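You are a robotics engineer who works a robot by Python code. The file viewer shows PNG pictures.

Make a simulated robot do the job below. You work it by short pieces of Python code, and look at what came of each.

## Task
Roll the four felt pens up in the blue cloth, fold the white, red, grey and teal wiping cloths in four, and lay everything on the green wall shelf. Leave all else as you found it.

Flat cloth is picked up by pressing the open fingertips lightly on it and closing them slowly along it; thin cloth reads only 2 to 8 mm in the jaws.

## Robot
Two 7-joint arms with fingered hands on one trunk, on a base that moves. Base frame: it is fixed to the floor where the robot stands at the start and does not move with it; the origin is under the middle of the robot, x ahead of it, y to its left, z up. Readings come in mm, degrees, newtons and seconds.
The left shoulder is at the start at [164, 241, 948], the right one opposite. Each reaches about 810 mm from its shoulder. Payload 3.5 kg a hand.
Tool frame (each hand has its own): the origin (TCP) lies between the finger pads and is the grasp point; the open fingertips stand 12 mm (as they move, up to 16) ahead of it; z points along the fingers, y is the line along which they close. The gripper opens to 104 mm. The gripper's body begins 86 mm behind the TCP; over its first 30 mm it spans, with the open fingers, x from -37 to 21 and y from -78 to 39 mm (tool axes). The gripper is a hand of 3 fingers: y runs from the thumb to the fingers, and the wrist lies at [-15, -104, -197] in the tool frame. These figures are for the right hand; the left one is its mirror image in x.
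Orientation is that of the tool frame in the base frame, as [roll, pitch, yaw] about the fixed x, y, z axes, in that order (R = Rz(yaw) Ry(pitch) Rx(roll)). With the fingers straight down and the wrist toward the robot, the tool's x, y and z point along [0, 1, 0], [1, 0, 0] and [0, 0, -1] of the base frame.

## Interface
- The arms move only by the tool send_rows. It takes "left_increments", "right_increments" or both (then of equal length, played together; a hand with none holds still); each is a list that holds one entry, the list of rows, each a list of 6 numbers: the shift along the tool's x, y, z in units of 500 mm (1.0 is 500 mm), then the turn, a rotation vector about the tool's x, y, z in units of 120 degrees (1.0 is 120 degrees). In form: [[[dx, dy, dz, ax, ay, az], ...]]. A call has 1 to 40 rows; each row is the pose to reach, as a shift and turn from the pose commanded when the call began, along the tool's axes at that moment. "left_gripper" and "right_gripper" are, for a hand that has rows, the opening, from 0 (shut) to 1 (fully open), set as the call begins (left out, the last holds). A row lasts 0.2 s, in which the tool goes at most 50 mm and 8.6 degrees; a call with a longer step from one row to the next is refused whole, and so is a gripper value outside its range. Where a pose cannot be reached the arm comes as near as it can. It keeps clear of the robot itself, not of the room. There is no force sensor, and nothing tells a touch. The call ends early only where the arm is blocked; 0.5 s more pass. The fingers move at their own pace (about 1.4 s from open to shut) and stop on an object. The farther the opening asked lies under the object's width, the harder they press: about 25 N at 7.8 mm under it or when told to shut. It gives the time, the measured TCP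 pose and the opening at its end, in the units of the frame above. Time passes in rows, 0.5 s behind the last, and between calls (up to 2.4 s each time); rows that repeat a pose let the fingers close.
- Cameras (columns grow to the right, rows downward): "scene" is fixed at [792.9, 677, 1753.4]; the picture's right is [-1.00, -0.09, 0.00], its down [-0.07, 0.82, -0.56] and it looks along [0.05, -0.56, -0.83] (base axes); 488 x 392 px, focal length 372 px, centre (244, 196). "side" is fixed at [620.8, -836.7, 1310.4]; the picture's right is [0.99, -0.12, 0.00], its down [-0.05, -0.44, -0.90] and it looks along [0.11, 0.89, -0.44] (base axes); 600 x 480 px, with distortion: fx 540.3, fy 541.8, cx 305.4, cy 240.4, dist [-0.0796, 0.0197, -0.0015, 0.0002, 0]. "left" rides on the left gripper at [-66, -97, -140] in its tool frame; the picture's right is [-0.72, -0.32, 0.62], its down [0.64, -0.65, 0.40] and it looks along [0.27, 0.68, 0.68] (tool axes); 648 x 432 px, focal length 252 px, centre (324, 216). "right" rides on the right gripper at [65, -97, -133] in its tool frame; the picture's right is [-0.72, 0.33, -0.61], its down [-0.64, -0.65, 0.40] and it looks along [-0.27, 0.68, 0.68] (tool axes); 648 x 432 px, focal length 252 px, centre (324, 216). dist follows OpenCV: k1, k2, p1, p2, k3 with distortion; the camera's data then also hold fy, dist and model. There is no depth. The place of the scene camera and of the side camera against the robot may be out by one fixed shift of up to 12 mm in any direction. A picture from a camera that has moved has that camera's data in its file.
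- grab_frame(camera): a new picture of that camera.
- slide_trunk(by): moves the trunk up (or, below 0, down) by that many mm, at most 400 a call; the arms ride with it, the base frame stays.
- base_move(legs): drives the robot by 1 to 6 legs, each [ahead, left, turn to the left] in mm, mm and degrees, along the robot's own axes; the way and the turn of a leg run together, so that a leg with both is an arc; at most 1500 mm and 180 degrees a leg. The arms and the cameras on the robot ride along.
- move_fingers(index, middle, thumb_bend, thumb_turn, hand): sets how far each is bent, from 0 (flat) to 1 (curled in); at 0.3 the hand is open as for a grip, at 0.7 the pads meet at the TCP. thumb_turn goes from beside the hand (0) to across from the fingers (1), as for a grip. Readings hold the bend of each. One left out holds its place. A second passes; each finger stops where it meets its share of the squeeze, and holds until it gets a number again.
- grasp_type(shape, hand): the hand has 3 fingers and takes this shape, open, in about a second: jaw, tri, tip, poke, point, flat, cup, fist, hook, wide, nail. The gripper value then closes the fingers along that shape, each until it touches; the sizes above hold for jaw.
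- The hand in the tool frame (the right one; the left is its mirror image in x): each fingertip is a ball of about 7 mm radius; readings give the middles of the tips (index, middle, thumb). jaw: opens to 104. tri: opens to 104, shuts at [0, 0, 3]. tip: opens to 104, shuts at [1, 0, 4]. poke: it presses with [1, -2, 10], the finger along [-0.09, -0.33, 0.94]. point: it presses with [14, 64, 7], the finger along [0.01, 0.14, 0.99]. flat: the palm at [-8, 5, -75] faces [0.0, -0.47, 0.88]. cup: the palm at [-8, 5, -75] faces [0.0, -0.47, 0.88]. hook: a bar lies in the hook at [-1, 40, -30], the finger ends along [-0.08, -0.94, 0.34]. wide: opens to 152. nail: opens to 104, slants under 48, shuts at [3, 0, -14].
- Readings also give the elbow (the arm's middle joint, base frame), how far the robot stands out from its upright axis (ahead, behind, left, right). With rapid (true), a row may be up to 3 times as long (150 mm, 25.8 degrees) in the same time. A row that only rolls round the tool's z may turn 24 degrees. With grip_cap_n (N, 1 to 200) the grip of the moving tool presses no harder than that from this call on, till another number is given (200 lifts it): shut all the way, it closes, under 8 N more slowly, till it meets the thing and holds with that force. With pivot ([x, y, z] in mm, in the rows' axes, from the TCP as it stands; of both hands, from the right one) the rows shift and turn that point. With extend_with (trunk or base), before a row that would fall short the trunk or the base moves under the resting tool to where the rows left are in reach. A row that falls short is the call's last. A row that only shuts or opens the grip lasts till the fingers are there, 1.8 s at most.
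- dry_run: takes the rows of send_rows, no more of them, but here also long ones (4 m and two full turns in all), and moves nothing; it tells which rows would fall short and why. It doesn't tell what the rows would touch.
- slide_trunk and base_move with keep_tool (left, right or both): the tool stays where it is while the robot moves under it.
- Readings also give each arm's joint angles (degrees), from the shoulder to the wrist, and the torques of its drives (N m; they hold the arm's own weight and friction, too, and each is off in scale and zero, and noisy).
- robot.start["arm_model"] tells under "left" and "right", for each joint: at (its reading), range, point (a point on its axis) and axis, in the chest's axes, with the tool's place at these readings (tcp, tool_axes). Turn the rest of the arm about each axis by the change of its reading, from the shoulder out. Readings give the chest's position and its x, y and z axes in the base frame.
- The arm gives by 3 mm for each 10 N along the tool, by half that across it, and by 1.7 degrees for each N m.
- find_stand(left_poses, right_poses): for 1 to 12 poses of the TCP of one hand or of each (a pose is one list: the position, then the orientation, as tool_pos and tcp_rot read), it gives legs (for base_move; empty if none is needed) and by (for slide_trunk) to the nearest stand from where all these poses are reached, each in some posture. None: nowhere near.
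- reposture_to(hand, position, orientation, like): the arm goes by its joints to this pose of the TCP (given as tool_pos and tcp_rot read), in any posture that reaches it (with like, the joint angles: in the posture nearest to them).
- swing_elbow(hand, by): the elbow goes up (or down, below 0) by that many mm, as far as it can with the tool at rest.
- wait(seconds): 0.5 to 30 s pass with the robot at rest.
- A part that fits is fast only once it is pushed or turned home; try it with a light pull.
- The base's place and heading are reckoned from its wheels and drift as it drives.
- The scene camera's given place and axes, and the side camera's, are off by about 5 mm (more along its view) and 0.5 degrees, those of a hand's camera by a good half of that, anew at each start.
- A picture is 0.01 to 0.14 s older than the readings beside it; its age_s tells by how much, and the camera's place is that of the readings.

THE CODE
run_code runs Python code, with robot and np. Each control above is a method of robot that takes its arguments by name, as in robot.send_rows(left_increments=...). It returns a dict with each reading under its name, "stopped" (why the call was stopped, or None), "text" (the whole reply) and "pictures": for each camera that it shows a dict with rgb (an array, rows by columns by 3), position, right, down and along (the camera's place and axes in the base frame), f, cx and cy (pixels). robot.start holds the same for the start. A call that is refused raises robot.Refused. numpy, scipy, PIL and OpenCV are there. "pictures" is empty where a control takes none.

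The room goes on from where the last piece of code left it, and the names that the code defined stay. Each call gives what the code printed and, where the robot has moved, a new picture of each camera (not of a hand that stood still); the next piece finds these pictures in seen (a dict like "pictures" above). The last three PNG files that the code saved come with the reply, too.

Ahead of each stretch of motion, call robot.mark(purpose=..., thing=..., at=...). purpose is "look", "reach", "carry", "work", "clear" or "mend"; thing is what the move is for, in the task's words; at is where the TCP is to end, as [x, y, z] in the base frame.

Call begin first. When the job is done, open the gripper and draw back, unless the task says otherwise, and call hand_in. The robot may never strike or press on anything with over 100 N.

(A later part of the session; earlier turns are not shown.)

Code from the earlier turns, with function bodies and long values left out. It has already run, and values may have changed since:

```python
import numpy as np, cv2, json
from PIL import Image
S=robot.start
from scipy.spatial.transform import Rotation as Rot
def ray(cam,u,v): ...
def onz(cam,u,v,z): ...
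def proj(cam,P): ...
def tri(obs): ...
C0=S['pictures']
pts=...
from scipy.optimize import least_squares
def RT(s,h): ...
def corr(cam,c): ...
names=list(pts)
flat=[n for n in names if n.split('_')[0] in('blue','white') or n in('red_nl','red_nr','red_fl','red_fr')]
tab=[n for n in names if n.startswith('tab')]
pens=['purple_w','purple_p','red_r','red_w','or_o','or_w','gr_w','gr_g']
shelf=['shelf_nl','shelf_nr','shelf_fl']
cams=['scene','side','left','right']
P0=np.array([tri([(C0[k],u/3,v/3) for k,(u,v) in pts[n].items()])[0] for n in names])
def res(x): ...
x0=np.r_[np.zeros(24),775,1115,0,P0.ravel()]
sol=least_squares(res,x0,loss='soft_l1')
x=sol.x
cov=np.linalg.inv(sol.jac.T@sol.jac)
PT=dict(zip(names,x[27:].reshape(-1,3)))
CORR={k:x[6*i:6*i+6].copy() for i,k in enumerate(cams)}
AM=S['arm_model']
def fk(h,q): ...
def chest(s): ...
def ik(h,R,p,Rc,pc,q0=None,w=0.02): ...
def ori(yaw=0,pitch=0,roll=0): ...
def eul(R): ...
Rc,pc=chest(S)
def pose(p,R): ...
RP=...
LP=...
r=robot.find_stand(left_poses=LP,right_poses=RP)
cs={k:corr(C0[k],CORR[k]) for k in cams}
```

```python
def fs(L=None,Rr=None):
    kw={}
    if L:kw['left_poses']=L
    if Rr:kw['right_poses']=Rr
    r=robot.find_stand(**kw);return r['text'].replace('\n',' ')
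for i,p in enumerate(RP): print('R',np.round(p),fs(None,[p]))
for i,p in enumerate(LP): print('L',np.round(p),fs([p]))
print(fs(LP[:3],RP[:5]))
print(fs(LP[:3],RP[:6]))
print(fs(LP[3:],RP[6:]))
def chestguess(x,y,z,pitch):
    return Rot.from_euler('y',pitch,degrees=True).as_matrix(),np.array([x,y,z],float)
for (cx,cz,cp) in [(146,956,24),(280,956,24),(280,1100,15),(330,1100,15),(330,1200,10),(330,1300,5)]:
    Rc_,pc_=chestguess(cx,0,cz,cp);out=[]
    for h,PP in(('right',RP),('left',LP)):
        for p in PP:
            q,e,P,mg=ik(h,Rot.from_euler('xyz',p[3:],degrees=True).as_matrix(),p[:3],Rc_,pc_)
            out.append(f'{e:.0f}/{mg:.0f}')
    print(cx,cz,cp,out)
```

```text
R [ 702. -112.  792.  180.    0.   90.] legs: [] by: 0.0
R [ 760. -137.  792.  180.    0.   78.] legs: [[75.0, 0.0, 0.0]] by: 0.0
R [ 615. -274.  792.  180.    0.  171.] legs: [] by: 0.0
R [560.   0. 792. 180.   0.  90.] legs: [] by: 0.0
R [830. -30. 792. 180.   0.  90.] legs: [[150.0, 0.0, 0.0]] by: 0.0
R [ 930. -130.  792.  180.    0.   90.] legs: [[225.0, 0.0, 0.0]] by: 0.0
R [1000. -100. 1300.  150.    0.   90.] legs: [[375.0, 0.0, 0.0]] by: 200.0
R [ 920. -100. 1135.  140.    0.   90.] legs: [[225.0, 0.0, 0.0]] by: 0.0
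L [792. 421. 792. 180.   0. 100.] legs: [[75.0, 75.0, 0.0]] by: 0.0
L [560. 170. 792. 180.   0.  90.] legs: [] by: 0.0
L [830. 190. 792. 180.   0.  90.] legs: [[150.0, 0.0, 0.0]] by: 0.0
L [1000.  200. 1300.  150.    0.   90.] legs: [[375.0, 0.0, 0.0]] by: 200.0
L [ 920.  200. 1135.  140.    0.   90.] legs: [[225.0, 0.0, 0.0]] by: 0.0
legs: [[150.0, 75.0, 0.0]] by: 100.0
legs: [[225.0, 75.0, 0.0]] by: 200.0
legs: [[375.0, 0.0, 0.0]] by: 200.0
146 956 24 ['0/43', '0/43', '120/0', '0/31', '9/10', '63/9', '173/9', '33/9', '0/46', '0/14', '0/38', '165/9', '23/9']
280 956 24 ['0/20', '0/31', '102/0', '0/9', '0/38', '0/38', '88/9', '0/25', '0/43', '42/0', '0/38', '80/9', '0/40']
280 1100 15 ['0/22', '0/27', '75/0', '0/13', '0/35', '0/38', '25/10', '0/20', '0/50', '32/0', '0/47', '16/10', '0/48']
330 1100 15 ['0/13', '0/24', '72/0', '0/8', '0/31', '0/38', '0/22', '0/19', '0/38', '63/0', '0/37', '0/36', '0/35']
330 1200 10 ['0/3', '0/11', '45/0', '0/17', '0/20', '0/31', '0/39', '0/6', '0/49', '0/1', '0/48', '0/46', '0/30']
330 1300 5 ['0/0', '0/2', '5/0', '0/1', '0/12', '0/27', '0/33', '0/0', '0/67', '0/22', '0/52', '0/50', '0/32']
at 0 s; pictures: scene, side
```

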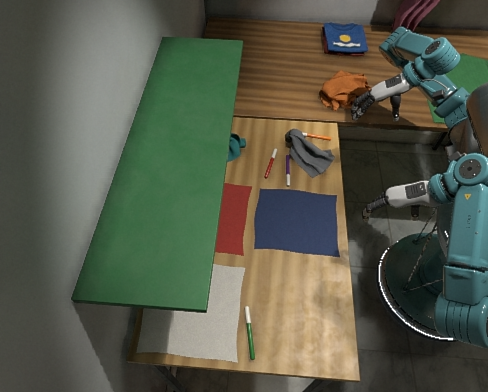

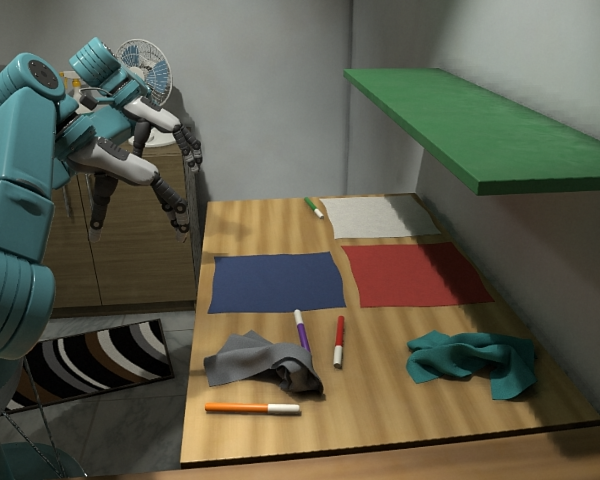

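```python
for (cx,cy,cz,cp) in [(146,0,956,24),(230,0,1060,18),(230,60,1160,12),(300,60,1160,12)]:
    Rc_,pc_=chestguess(cx,cy,cz,cp)
    print(cx,cy,cz,cp)
    for h,p in(('right',(615,-274,792)),('right',(650,50,792)),('left',(650,150,792))):
        out=[]
        for sg in(1,-1):
            q=None;o=[]
            for yaw in range(0,121,20):
                q,e,P,mg=ik(h,ori(sg*yaw),p,Rc_,pc_,q)
                o.append(f'{sg*yaw}:{e:.0f}/{mg:.0f}')
            out+=o if sg==1 else o[1:]
        print(' ',h,p,' '.join(out))
Rc_,pc_=chestguess(230,0,1060,18)
for yaw in(-99,-45,0,45,81):
    print(yaw,ik('right',ori(yaw),(615,-274,792),Rc_,pc_)[:2])
```

```text
146 0 956 24
  right (615, -274, 792) 0:0/27 20:0/21 40:16/0 60:70/0 80:117/0 100:162/0 120:204/0 -20:0/26 -40:0/21 -60:0/16 -80:0/13 -100:0/10 -120:0/6
  right (650, 50, 792) 0:0/27 20:0/33 40:0/29 60:5/0 80:60/0 100:107/0 120:29/0 -20:0/19 -40:0/10 -60:0/0 -80:21/0 -100:40/0 -120:54/0
  left (650, 150, 792) 0:0/34 20:0/26 40:0/20 60:0/16 80:0/12 100:0/6 120:0/0 -20:0/38 -40:0/44 -60:0/45 -80:0/38 -100:0/28 -120:0/16
230 0 1060 18
  right (615, -274, 792) 0:0/9 20:0/13 40:0/0 60:41/0 80:85/0 100:128/0 120:169/0 -20:0/8 -40:0/11 -60:0/17 -80:0/16 -100:0/16 -120:0/14
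  right (650, 50, 792) 0:0/26 20:0/34 40:0/37 60:0/24 80:19/0 100:0/0 120:16/0 -20:0/19 -40:0/12 -60:0/6 -80:0/1 -100:8/0 -120:16/0
  left (650, 150, 792) 0:0/17 20:0/20 40:0/19 60:0/18 80:0/11 100:0/1 120:0/0 -20:0/19 -40:0/23 -60:0/31 -80:0/40 -100:0/41 -120:0/32
230 60 1160 12
  right (615, -274, 792) 0:0/13 20:0/26 40:6/0 60:48/0 80:87/0 100:79/0 120:87/0 -20:0/7 -40:0/12 -60:0/23 -80:0/20 -100:0/19 -120:0/19
  right (650, 50, 792) 0:0/21 20:0/16 40:0/22 60:0/25 80:0/0 100:15/0 120:40/0 -20:0/27 -40:0/21 -60:0/15 -80:0/11 -100:0/7 -120:0/3
  left (650, 150, 792) 0:0/30 20:0/21 40:0/17 60:0/15 80:0/10 100:0/0 120:18/0 -20:0/30 -40:0/33 -60:0/40 -80:0/49 -100:0/48 -120:0/38
300 60 1160 12
  right (615, -274, 792) 0:0/5 20:0/14 40:0/21 60:0/22 80:0/11 100:0/0 120:13/0 -20:3/0 -40:0/4 -60:0/11 -80:0/15 -100:0/16 -120:0/17
  right (650, 50, 792) 0:0/20 20:0/10 40:0/12 60:0/26 80:0/12 100:3/0 120:28/0 -20:0/24 -40:0/18 -60:0/14 -80:0/12 -100:0/11 -120:0/12
  left (650, 150, 792) 0:0/17 20:0/14 40:0/12 60:0/7 80:1/0 100:33/0 120:60/0 -20:0/16 -40:0/18 -60:0/24 -80:0/31 -100:0/40 -120:0/44
-99 (array([ 124.7,   34.7, -123.9,  110.1,  -91.2,   99.3,  -10. ]), np.float64(0.011172885037640337))
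-45 (array([ 115.1,   53.5, -112.8,  131.7, -128.6,   96.1,  -53.8]), np.float64(0.03296441334145431))
0 (array([  84.8,   73.2,  -79.7,  135.5, -137.5,   70.6, -110.8]), np.float64(0.03730718185151013))
45 (array([ 145.1,   70.5, -147. ,  123.7,  -98.4,   29.2, -172. ]), np.float64(6.100797492860064))
81 (array([ 141.1,   60.5, -147. ,  128.7, -116.2,   26.8, -172. ]), np.float64(87.60252567592377))
at 0 s; pictures: none, as the robot has not moved
```

```python
robot.mark(purpose='reach',thing='felt pens',at=[702,-112,840])
st=robot.slide_trunk(by=180,keep_tool='both')
print(st['text'])
```

```text
time: 3.2
left_tool_pos: [468.3, 171.7, 985.9]
left_tcp_rot: [179.9, 0.0, 90.0]
left_gripper_width: 103.6
left_shape: jaw
left_bend: [0.3, 0.3, 0.3, 0.97]
left_fingertips: [[-6.4, 58.6, 3.1], [11.1, 59.1, 4.0], [0.3, -58.7, 2.4]]
left_joint angles: [100.0, 50.5, -77.2, 132.9, 60.9, -93.1, 78.9]
left_joint torques: [11.6, 0.38, 6.42, -0.33, -0.51, 0.08, 0.04]
left_elbow: [302.0, 456.0, 1135.0]
right_tool_pos: [470.8, -155.7, 1001.7]
right_tcp_rot: [-179.9, 0.0, 90.0]
right_gripper_width: 103.6
right_shape: jaw
right_bend: [0.3, 0.3, 0.3, 0.97]
right_fingertips: [[6.4, 58.6, 3.6], [-11.0, 59.0, 3.8], [0.5, -58.8, 2.6]]
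right_joint angles: [104.6, 46.9, -79.0, 130.8, -116.0, 93.9, -99.2]
right_joint torques: [10.77, 1.31, 6.51, 0.44, -0.45, -0.09, 0.02]
right_elbow: [314.0, -442.0, 1152.0]
trunk travel left (down, up): [-230.0, 524.0]
robot x, y, heading: [3.2, -2.4, -0.3]
stands out: [550.0, 240.0, 520.0, 510.0]
chest position: [68.7, -0.0, 1135.8]
chest axes: [[0.9817, 0.0, -0.1906], [0.0, 1.0, 0.0], [0.1906, 0.0, 0.9817]]
at 3 s; pictures: scene, side
```

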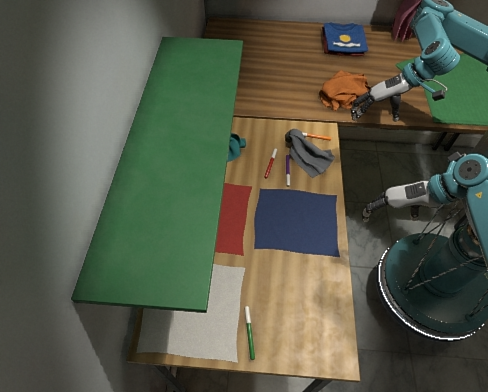

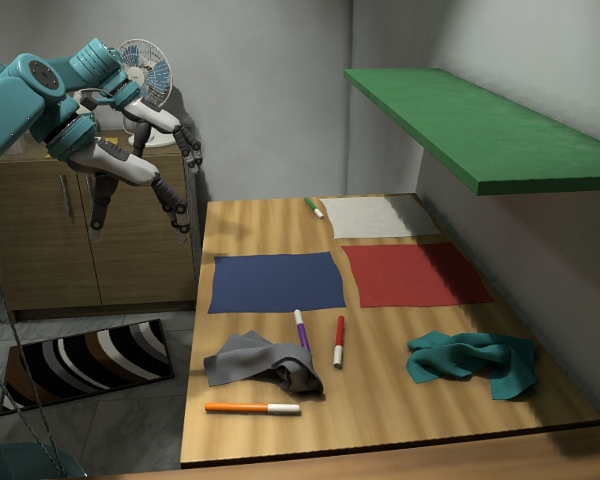

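```python
tests=[('right',(702,-112,792),ori()),('right',(760,-137,792),ori(-12)),('right',(615,-274,792),ori(-99)),('left',(792,421,792),ori(10)),
('right',(600,80,792),ori()),('left',(670,80,792),ori()),('right',(560,0,792),ori()),('left',(560,170,792),ori()),('right',(560,0,792),ori(30)),('left',(560,170,792),ori(-30)),('right',(690,0,800),ori(0,-25)),('left',(690,170,800),ori(0,-25)),
('right',(830,-30,792),ori()),('left',(830,190,792),ori()),('right',(930,-130,792),ori()),('right',(980,-100,1140),ori(0,25)),('right',(1030,-100,1270),ori(0,50))]
for bx in(150,200,250):
  for by in(50,):
    Rc_,pc_=chestguess(69+bx,by,1136,11);out=[]
    for h,p,R in tests:
        q,e,P,mg=ik(h,R,p,Rc_,pc_,np.array(st[h+'_joint angles']))
        out.append(f'{e:.0f}/{mg:.0f}')
    print(bx,by,' '.join(out))
```

```text
150 50 0/20 0/26 0/18 0/58 0/27 0/32 0/18 0/10 0/11 0/11 0/39 0/39 0/36 0/44 18/9 2/11 21/9
200 50 0/15 0/21 0/17 0/51 0/24 0/26 0/10 0/2 0/5 0/2 0/42 0/37 0/30 0/47 0/36 0/42 0/30
250 50 0/10 0/17 0/15 0/38 0/18 0/21 0/4 19/0 0/0 26/0 0/39 0/32 0/25 0/42 0/38 0/40 0/20
at 3 s; pictures: none, as the robot has not moved
```

```python
robot.mark(purpose='reach',thing='felt pens',at=[640,-105,1002])
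st=robot.base_move(legs=[[170,50,0]])
print(st['text']); print(st['pictures'].keys())
```

```text
time: 5.0
left_tool_pos: [638.6, 220.8, 986.5]
left_tcp_rot: [179.9, 0.0, 90.1]
left_gripper_width: 103.6
left_shape: jaw
left_bend: [0.3, 0.3, 0.3, 0.97]
left_fingertips: [[-6.4, 58.6, 3.1], [11.1, 59.1, 4.0], [0.3, -58.7, 2.4]]
left_joint angles: [100.1, 50.5, -77.1, 133.0, 61.0, -93.2, 78.9]
left_joint torques: [11.07, -0.03, 6.42, -0.38, -0.51, 0.12, -0.02]
left_elbow: [471.0, 504.0, 1135.0]
right_tool_pos: [641.5, -106.6, 1002.3]
right_tcp_rot: [180.0, 0.0, 90.1]
right_gripper_width: 103.6
right_shape: jaw
right_bend: [0.3, 0.3, 0.3, 0.97]
right_fingertips: [[6.4, 58.6, 3.6], [-11.0, 59.0, 3.8], [0.5, -58.8, 2.6]]
right_joint angles: [104.7, 46.9, -78.9, 130.8, -115.9, 94.0, -99.2]
right_joint torques: [9.85, 1.09, 6.1, 0.07, -0.51, -0.13, -0.01]
right_elbow: [485.0, -393.0, 1152.0]
trunk travel left (down, up): [-230.0, 524.0]
robot x, y, heading: [171.1, 49.5, 0.1]
stands out: [550.0, 240.0, 520.0, 510.0]
chest position: [239.3, 48.4, 1135.7]
chest axes: [[0.9816, 0.0014, -0.1909], [-0.0015, 1.0, -0.0001], [0.1909, 0.0004, 0.9816]]
dict_keys([])
at 5 s; pictures: scene, right, left, side
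```

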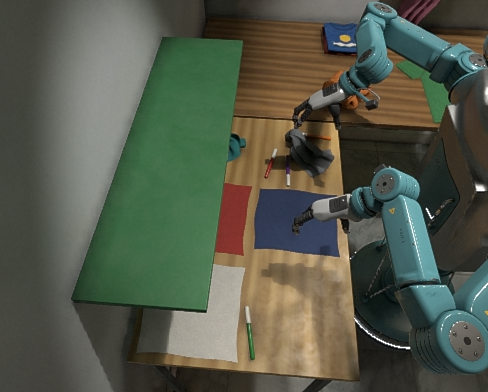

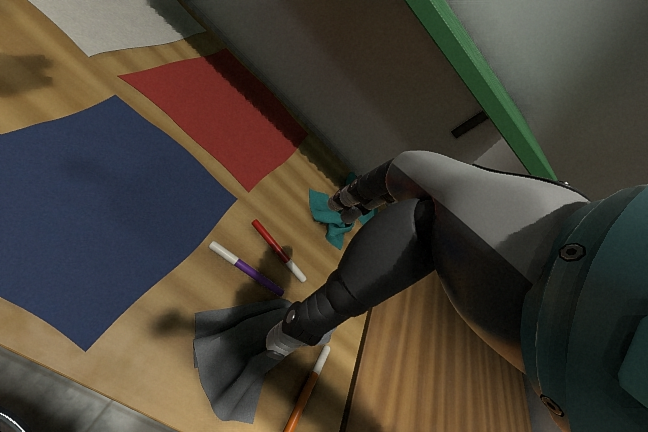

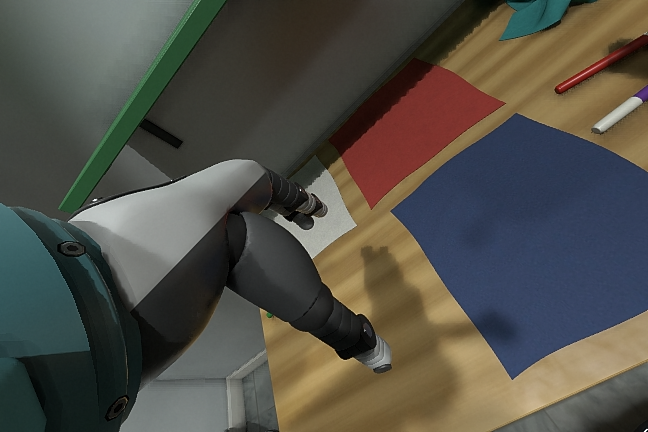

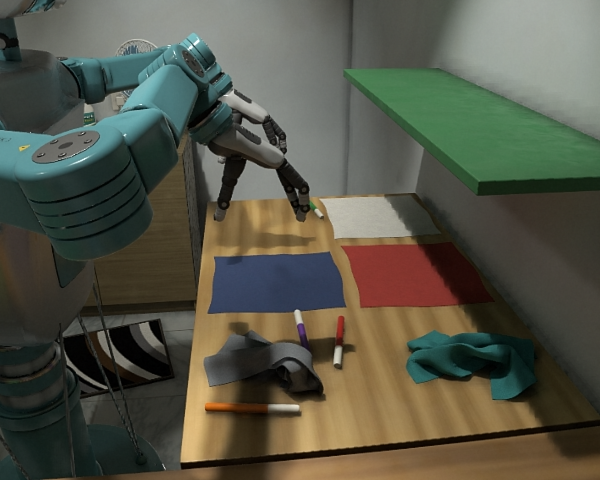

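```python
from scipy.spatial.transform import Slerp
from scipy.ndimage import gaussian_filter1d
ZT=780.0
def cam(k,src=None):
    c=(src or seen)[k]; return corr(c,CORR[k])
def grab(k):
    r=robot.grab_frame(camera=k); return corr(r['pictures'][k],CORR[k])
def ortho(c,xr=(500,1110),yr=(-370,530),z=None,s=1.5,grid=50,marks=(),gain=1.0):
    z=ZT+1.5 if z is None else z
    H=int((xr[1]-xr[0])*s);W=int((yr[1]-yr[0])*s)
    X=xr[1]-(np.arange(H)+.5)/s;Y=yr[1]-(np.arange(W)+.5)/s
    XX,YY=np.meshgrid(X,Y,indexing='ij');P=np.stack([XX.ravel(),YY.ravel(),np.full(XX.size,z)],1)
    uv=proj(c,P)-.5;bad=((P-c['position'])@c['along'])<=5;uv[bad]=-100
    im=cv2.remap(c['rgb'],uv[:,0].reshape(H,W).astype('f'),uv[:,1].reshape(H,W).astype('f'),cv2.INTER_CUBIC)
    if gain!=1: im=(255*(im/255.)**(1/gain)).astype('uint8')
    ov=im.copy()
    if grid:
        for x in range(int(np.ceil(xr[0]/grid))*grid,int(xr[1])+1,grid):
            r=int((xr[1]-x)*s);cv2.line(ov,(0,r),(W,r),(255,255,255),1)
        for y in range(int(np.ceil(yr[0]/grid))*grid,int(yr[1])+1,grid):
            r=int((yr[1]-y)*s);cv2.line(ov,(r,0),(r,H),(255,255,255),1)
        im=cv2.addWeighted(im,.75,ov,.25,0)
        for x in range(int(np.ceil(xr[0]/grid))*grid,int(xr[1])+1,grid):
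            cv2.putText(im,str(x),(2,int((xr[1]-x)*s)-2),0,.45,(255,255,0),1,cv2.LINE_AA)
        for y in range(int(np.ceil(yr[0]/grid))*grid,int(yr[1])+1,grid):
            cv2.putText(im,str(y),(int((yr[1]-y)*s)+2,12),0,.45,(0,255,255),1,cv2.LINE_AA)
    for m in marks: cv2.circle(im,(int((yr[1]-m[1])*s),int((xr[1]-m[0])*s)),4,(255,0,255),1,cv2.LINE_AA)
    return im
def crop(c,box=None,s=4,marks=(),center=None,half=(90,70),gain=1.0):
    h,w=c['rgb'].shape[:2]
    if center is not None:
        u,v=proj(c,center)[0];u=int(np.clip(u,half[0],w-half[0]));v=int(np.clip(v,half[1],h-half[1]));box=(u-half[0],v-half[1],u+half[0],v+half[1])
    if box is None: box=(0,0,w,h)
    im=cv2.resize(c['rgb'][box[1]:box[3],box[0]:box[2]],None,fx=s,fy=s,interpolation=cv2.INTER_CUBIC)
    if gain!=1: im=(255*(im/255.)**(1/gain)).astype('uint8')
    for u in range((box[0]//20+1)*20,box[2],20):
        x=int((u-box[0])*s);cv2.line(im,(x,0),(x,6),(0,255,255),1);cv2.putText(im,str(u),(x-10,17),0,.35,(0,255,255),1,cv2.LINE_AA)
    for v in range((box[1]//20+1)*20,box[3],20):
        y=int((v-box[1])*s);cv2.line(im,(0,y),(6,y),(255,255,0),1);cv2.putText(im,str(v),(8,y+4),0,.35,(255,255,0),1,cv2.LINE_AA)
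    for m in marks:
        u,v=proj(c,m)[0]
        if abs(u)<5000 and abs(v)<5000: cv2.circle(im,(int((u-box[0])*s),int((v-box[1])*s)),4,(255,0,255),1,cv2.LINE_AA)
    return im
def save(n,*ims):
    H=max(i.shape[0] for i in ims)
    Image.fromarray(np.hstack([np.pad(i,((0,H-i.shape[0]),(0,6),(0,0))) for i in ims])).save(n+'.png')
CMD={}
def sync(s,hands=('left','right')):
    for h in hands: CMD[h]=RT(s,h)
def tips(h,s=None):
    s=s or st;R,p=RT(s,h);return np.array(s[h+'_fingertips'])@R.T+p
def dense(h,wps,blend,start=None):
    R0,p0=start or CMD[h];Ps=[np.array(p0,float)];Rs=[R0]
    for w in wps:
        Ps.append(np.array(w[0],float));Rs.append(Rs[-1] if len(w)<2 or w[1] is None else w[1])
    Ps=np.array(Ps);Rs=Rot.from_matrix(np.array(Rs))
    d=np.maximum(np.linalg.norm(np.diff(Ps,axis=0),axis=1),np.degrees((Rs[:-1].inv()*Rs[1:]).magnitude())*2.0)+1e-3
    s=np.r_[0,np.cumsum(d)];n=max(int(s[-1]),20);u=np.linspace(0,s[-1],n)
    P=np.stack([np.interp(u,s,Ps[:,i]) for i in range(3)],1);Q=Slerp(s,Rs)(u).as_quat()
    for i in range(1,n):
        if Q[i]@Q[i-1]<0:Q[i]*=-1
    if blend>0 and len(wps)>1:
        def sm(A):
            m=n-1;B=np.vstack([2*A[0]-A[m:0:-1],A,2*A[-1]-A[-2::-1]])
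            return gaussian_filter1d(B,blend*n/s[-1],axis=0,mode='nearest')[m:m+n]
        P=sm(P);Q=sm(Q)
    return P,Rot.from_quat(Q)
def timing(P,Q,v,w):
    c=np.maximum(np.linalg.norm(np.diff(P,axis=0),axis=1)/v,np.degrees((Q[:-1].inv()*Q[1:]).magnitude())/w)+1e-9
    return np.r_[0,np.cumsum(c)]
def prof(n,ease):
    k=np.arange(n)+.5;v=np.minimum(1,np.minimum(k/ease[0] if ease[0] else 9,(n-k)/ease[1] if ease[1] else 9))*np.ones(n)
    return v
def sample(P,Q,c,n,ease):
    v=prof(n,ease);u=np.cumsum(v)/v.sum()*c[-1];u=np.minimum(u,c[-1])
    return np.stack([np.interp(u,c,P[:,i]) for i in range(3)],1),Slerp(c,Q)(u).as_matrix()
def torows(h,Ps,Rs):
    R0,p0=CMD[h]
    return [[float(a) for a in np.r_[R0.T@(p-p0)/500,np.degrees(Rot.from_matrix(R0.T@R).as_rotvec())/120]] for p,R in zip(Ps,Rs)]
def rep(s,hands):
    for h in hands:
        R,p=RT(s,h);Rc_,pc_=CMD[h]
        print(h,'p',p,'err',p-pc_,'rot err %.1f'%np.degrees(Rot.from_matrix(R@Rc_.T).magnitude()),'w',s[h+'_gripper_width'],'q',np.round(s[h+'_joint angles']).astype(int).tolist(),'tipz',tips(h,s)[:,2])
    if s['stopped']: print('STOPPED',s['stopped'])
def play(tr,grip=None,dry=False,quiet=False,**kw):
    global st
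    n=len(next(iter(tr.values()))[0])
    for a in range(0,n,40):
        k=dict(kw)
        for h,(Ps,Rs) in tr.items():
            k[h+'_increments']=[torows(h,Ps[a:a+40],Rs[a:a+40])]
            if grip and grip.get(h) is not None and a==0 and not dry:k[h+'_gripper']=float(np.clip(grip[h]/104.,0,1))
        if dry:
            r=robot.dry_run(**{x:y for x,y in k.items() if 'incr' in x});print('dry',n,r['text']);return r
        st=robot.send_rows(**k)
        for h,(Ps,Rs) in tr.items(): CMD[h]=(Rs[a:a+40][-1],Ps[a:a+40][-1].copy())
        if st['stopped']:
            rep(st,tr);sync(st,tr);raise RuntimeError(st['text'])
    if not quiet: rep(st,tr)
    return st
def plan(left=None,right=None,v=40,w=7.5,blend=15,ease=(1.5,2),nmin=1):
    D={h:dense(h,wp,blend) for h,wp in(('left',left),('right',right)) if wp is not None}
    c={h:timing(*D[h],v,w) for h in D};T=max(x[-1] for x in c.values());n=nmin
    while prof(n,ease).sum()<T*prof(n,ease).max()-1e-6:n+=1
    return {h:sample(*D[h],c[h],n,ease) for h in D}
def go(left=None,right=None,gl=None,gr=None,v=40,w=7.5,blend=15,ease=(1.5,2),nmin=1,dry=False,quiet=False,**kw):
    return play(plan(left,right,v,w,blend,ease,nmin),{'left':gl,'right':gr},dry,quiet,**kw)
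def grip(gl=None,gr=None,n=1,quiet=False,**kw):
    tr={h:(np.array([CMD[h][1]]*n),np.array([CMD[h][0]]*n)) for h,g in(('left',gl),('right',gr)) if g is not None}
    return play(tr,{'left':gl,'right':gr},False,quiet,**kw)
sync(st)
save('a',ortho(cam('right'),(520,860),(-350,250),z=786.5,s=2.2,marks=[PT[n] for n in pens+flat]))
save('b',ortho(cam('left'),(520,1100),(-150,500),z=781.5,s=1.6,marks=[PT[n] for n in pens+flat]))
save('c',crop(cam('side'),(150,100,400,260),4,marks=list(tips('left'))+list(tips('right'))),crop(cam('scene'),(270,80,390,250),4,marks=list(tips('left'))+list(tips('right'))))
```

```text
at 5 s; pictures: a.png, b.png, c.png
```

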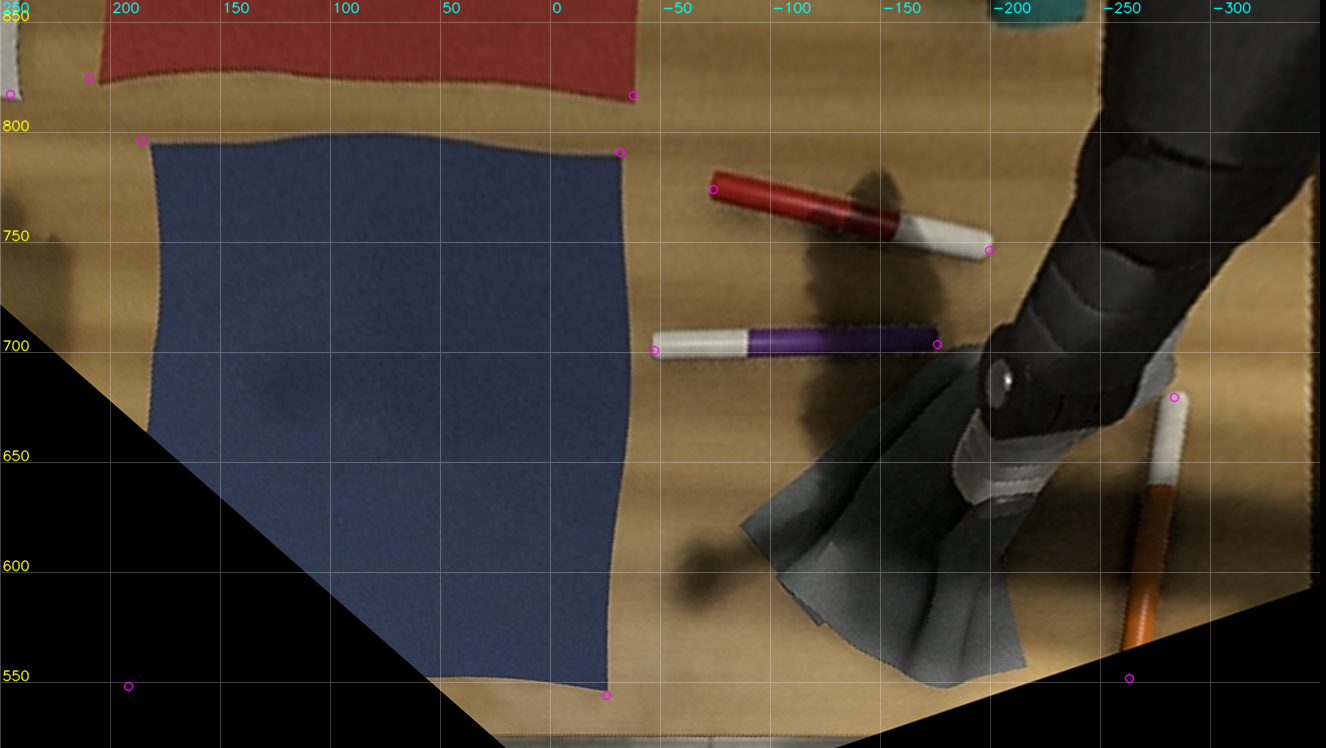

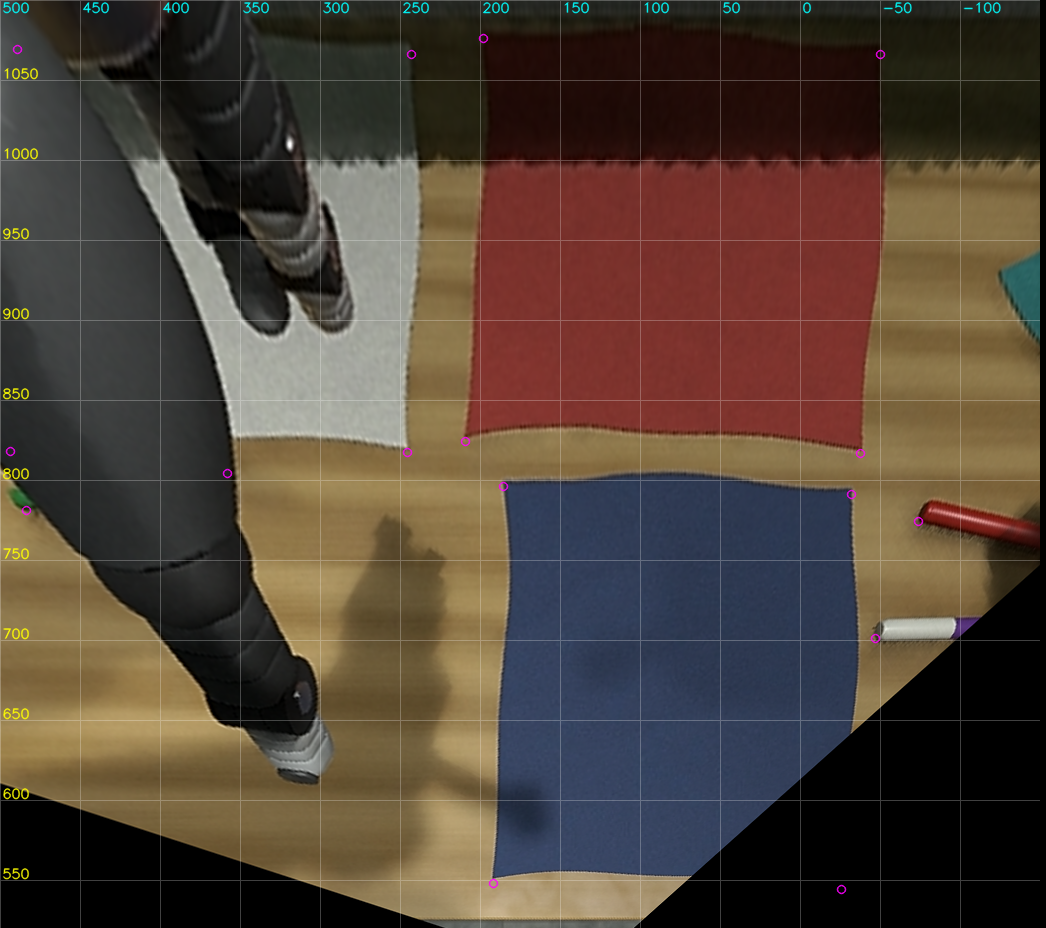

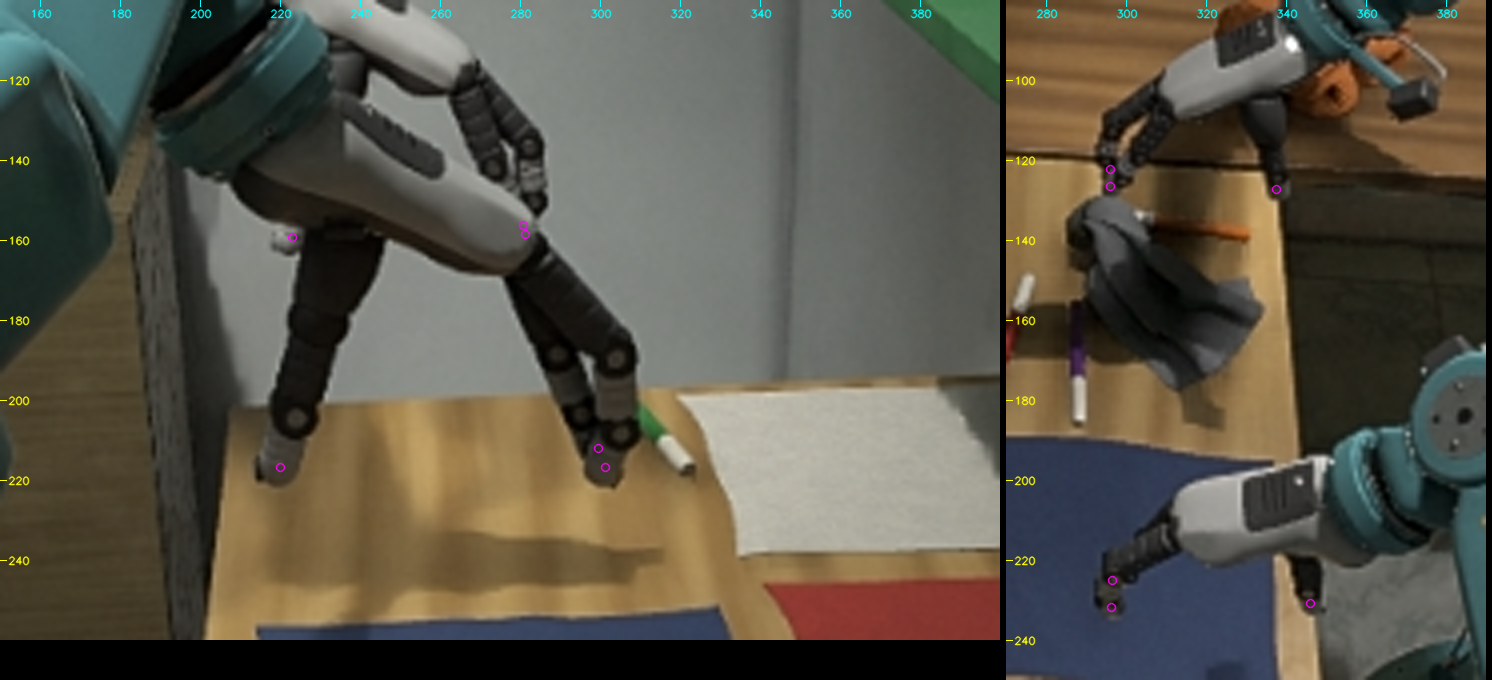

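```python
robot.mark(purpose='reach',thing='purple and green felt pens',at=[704,-111,822])
Lw=[((780,405,880),ori(10.6)),((794,421,822),ori(10.6))];Rw=[((700,-111,880),ori(1.3)),((704,-111,822),ori(1.3))]
r=go(Lw,Rw,dry=True)
if 'short' not in r['text'].lower() or True: print(r.keys())
```

```text
dry 10 every row is in reach
left fingertips at the last pose, as now bent (base frame): [[852.0, 426.0, 819.0], [850.0, 442.0, 818.0], [736.0, 410.0, 820.0]]
right fingertips at the last pose, as now bent (base frame): [[762.0, -104.0, 819.0], [763.0, -121.0, 818.0], [645.0, -112.0, 820.0]]
dict_keys(['stopped', 'text', 'every row is in reach', 'left fingertips at the last pose, as now bent (base frame)', 'right fingertips at the last pose, as now bent (base frame)', 'pictures'])
at 5 s; pictures: scene, side
```

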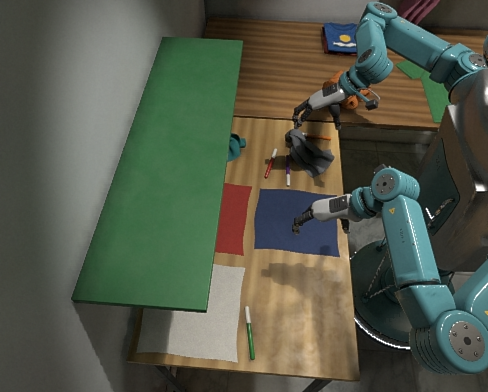

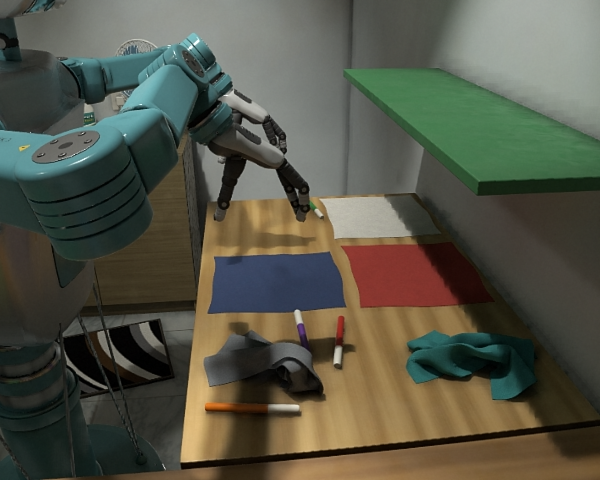

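```python
go(Lw,Rw,gl=28,gr=30)
print(st['left_fingertips'],st['right_fingertips'],st['left_bend'],st['right_bend'],st['chest position'])
L1,R1=grab('left'),grab('right')
save('a',ortho(R1,(640,820),(-230,0),z=786.5,s=4,grid=20,marks=[PT[n] for n in pens]),ortho(L1,(700,880),(320,530),z=786.5,s=4,grid=20,marks=[PT[n] for n in pens+flat]))
```

```text
left p [793.9 420.5 822. ] err [-0.1 -0.5  0. ] rot err 0.2 w 27.2 q [81, 57, -82, 86, 52, -54, 51] tipz [818.4 817.7 819.4]
right p [ 703.9 -110.8  821.9] err [-0.1  0.2 -0.1] rot err 0.4 w 29.7 q [84, 44, -92, 114, -144, 73, -101] tipz [818.3 817.8 818.9]
[[-5.4, 21.2, 3.5], [11.7, 21.2, 4.2], [0.1, -20.8, 2.7]] [[6.4, 21.6, 3.7], [-11.3, 22.4, 4.2], [0.0, -23.3, 2.9]] [0.59, 0.59, 0.59, 1.0] [0.59, 0.59, 0.59, 1.0] [239.3, 48.4, 1136.3]
at 7 s; pictures: scene, right, left, side, a.png
```

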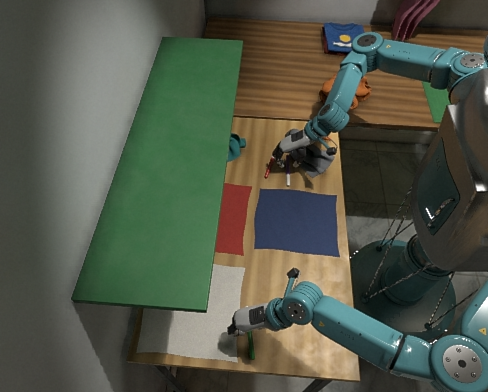

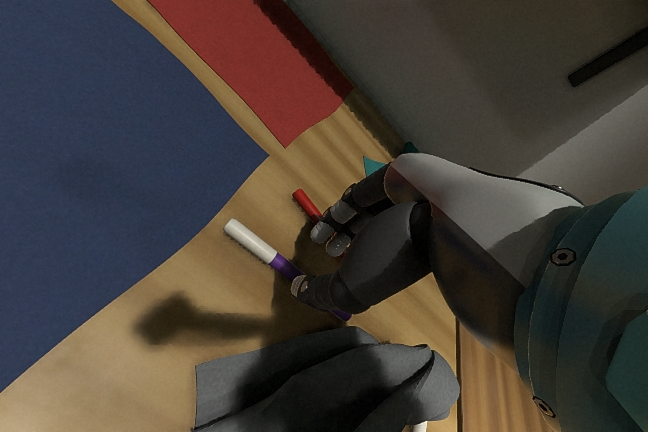

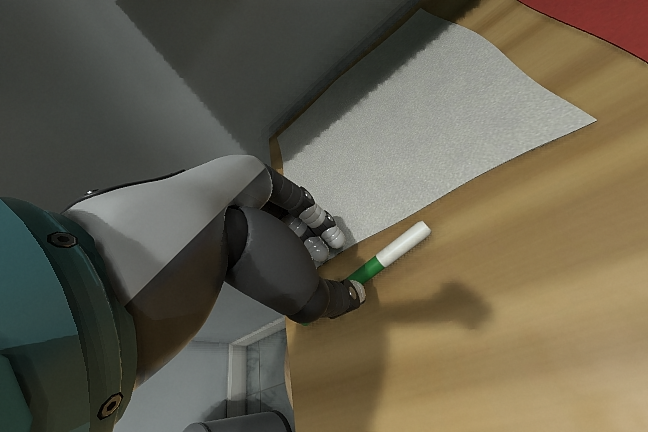

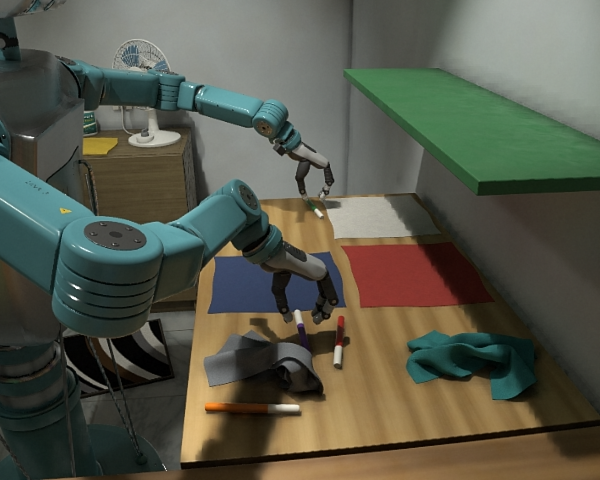

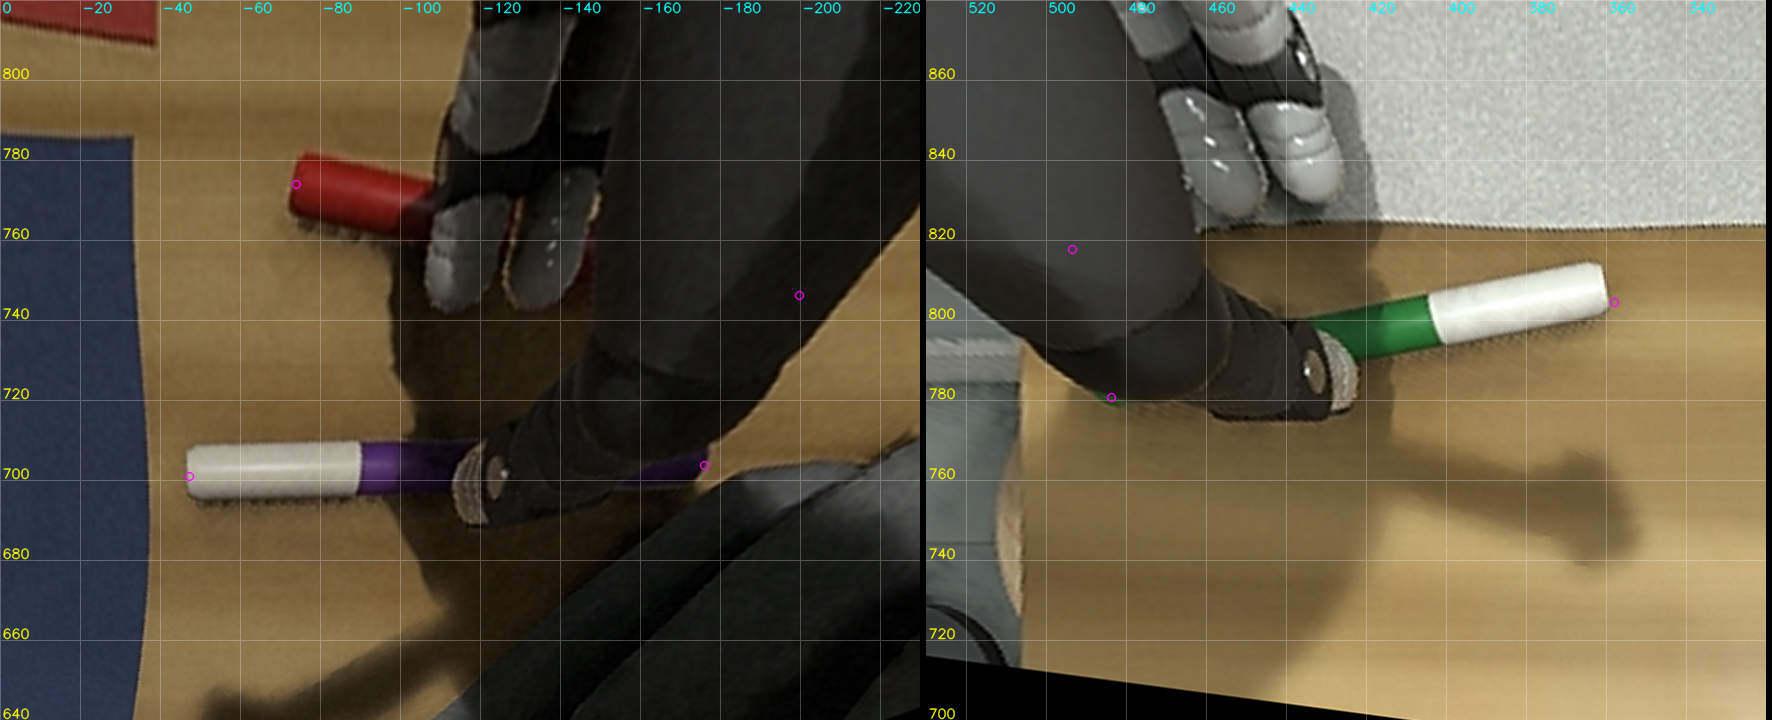

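```python
robot.mark(purpose='reach',thing='purple and green felt pens',at=[703,-111,790])
go([((794.5,422,790),ori(11.3))],[((703.5,-111,790),ori(1.2))],v=12)
print(st['left_fingertips'],st['right_fingertips'],st['left_joint torques'],st['right_joint torques'])
save('a',crop(grab('right'),(220,170,400,330),4),crop(grab('left'),(260,170,440,330),4))
save('b',crop(grab('side'),(260,270,380,380),6,marks=tips('right')))
```

```text
left p [795.3 421.6 793.1] err [ 0.8 -0.4  3.1] rot err 0.4 w 27.4 q [80, 56, -86, 83, 49, -50, 54] tipz [789.7 788.9 789.9]
right p [ 704.1 -110.8  791.9] err [0.6 0.2 1.9] rot err 0.3 w 29.7 q [81, 43, -93, 112, -148, 70, -100] tipz [788.3 787.8 788.9]
[[-5.4, 21.2, 3.5], [11.7, 21.2, 4.2], [-0.1, -23.2, 3.2]] [[6.4, 21.6, 3.7], [-11.3, 22.4, 4.2], [0.0, -23.3, 2.9]] [10.8, 2.03, 4.82, 0.7, 0.04, 0.08, -0.03] [9.78, 1.58, 4.63, 1.91, -0.14, -0.13, -0.09]
at 9 s; pictures: scene, right, left, side, a.png, b.png
```

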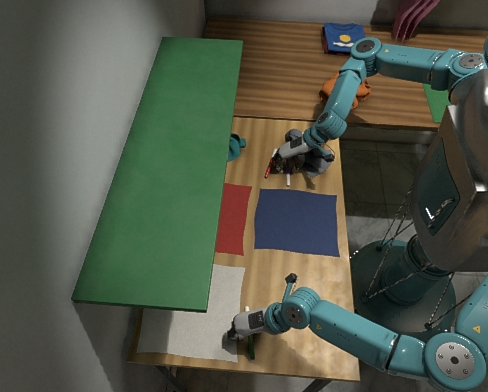

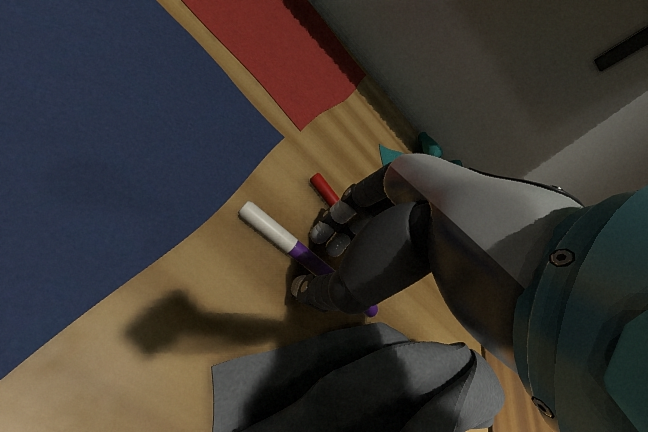

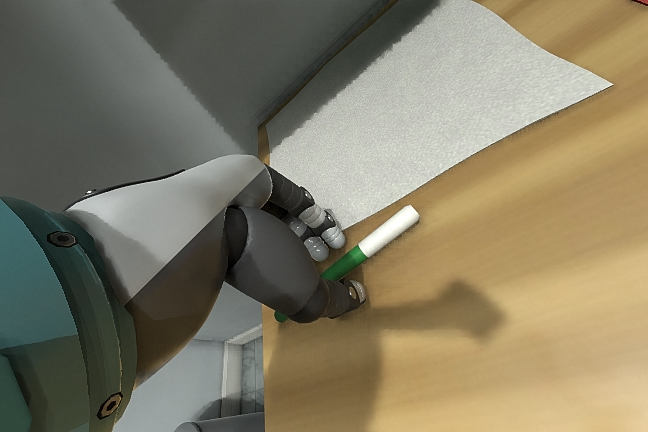

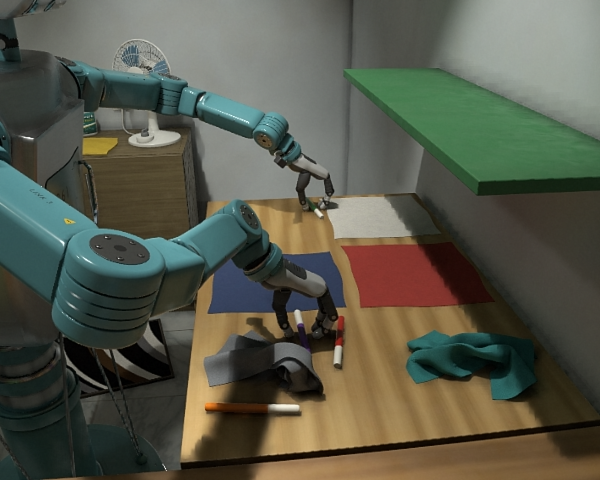

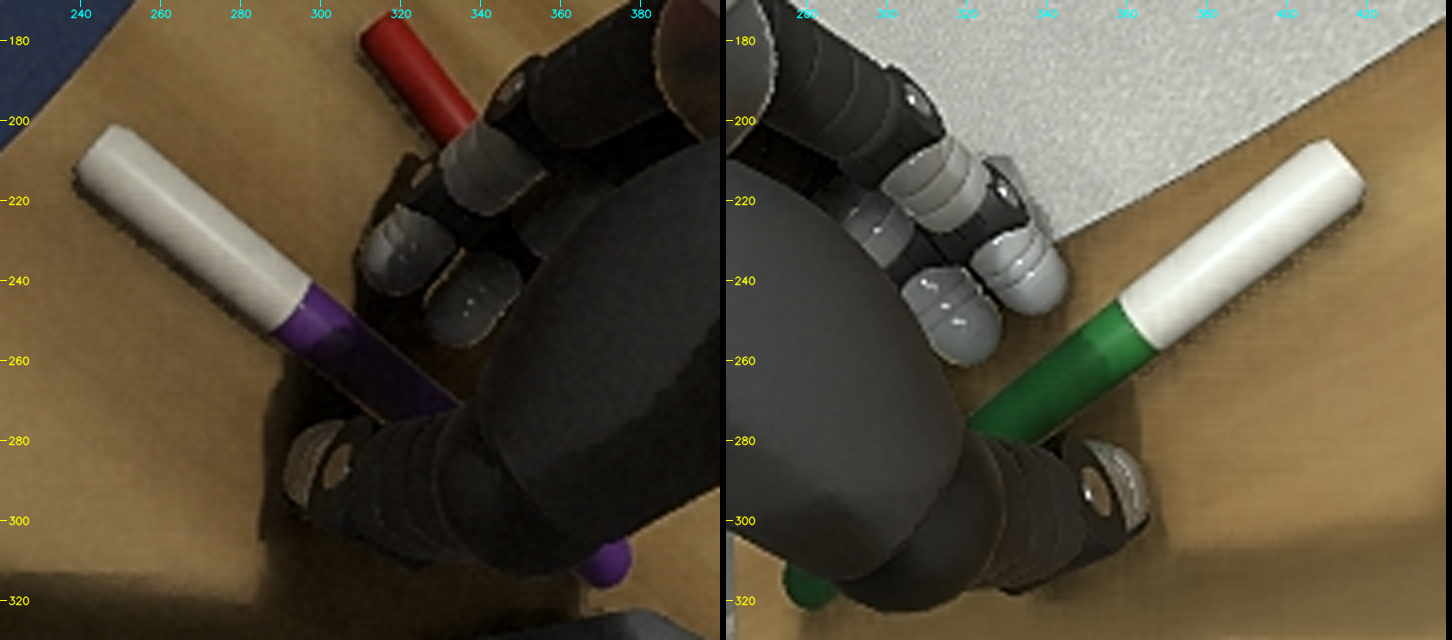

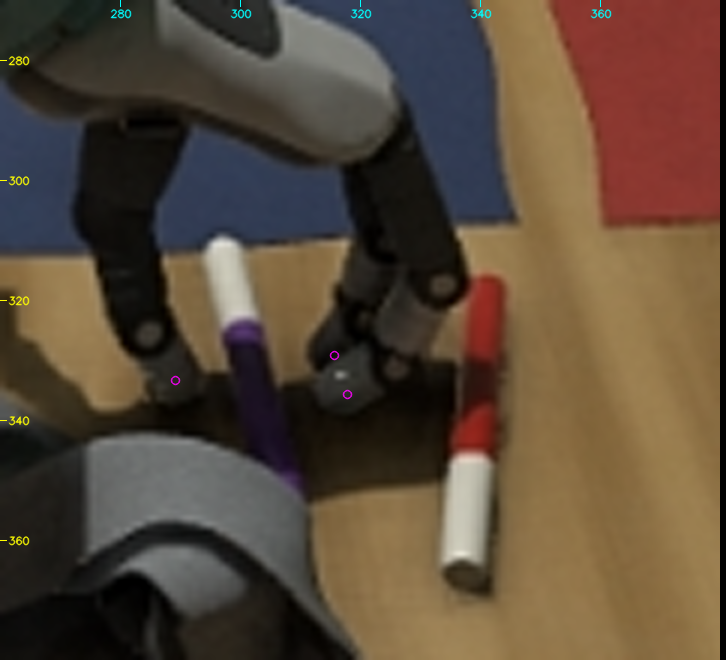

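```python
ZT=780.5
robot.mark(purpose='reach',thing='purple and green felt pens',at=[703.5,-111,792.5])
go([((794.8,422,793.3),)],[((703.5,-111,792.3),)],gl=0,gr=0,nmin=4,grip_cap_n=8)
print(st['left_fingertips'],st['right_fingertips'])
save('a',crop(grab('right'),(220,170,400,330),4),crop(grab('left'),(260,170,440,330),4))
```

```text
left p [795.4 421.6 793.5] err [ 0.6 -0.4  0.2] rot err 0.4 w 5.9 q [80, 56, -86, 84, 50, -50, 54] tipz [789.5 789.6 790.4]
right p [ 703.3 -110.7  792.2] err [-0.2  0.3 -0.1] rot err 0.2 w 7.6 q [81, 43, -93, 112, -147, 70, -100] tipz [788.2 788.2 788.9]
[[-6.2, 8.5, 4.0], [11.3, 9.6, 3.8], [0.0, -13.3, 3.1]] [[6.4, 9.0, 4.0], [-11.0, 10.2, 4.0], [0.0, -13.3, 3.3]]
at 11 s; pictures: scene, right, left, side, a.png
```

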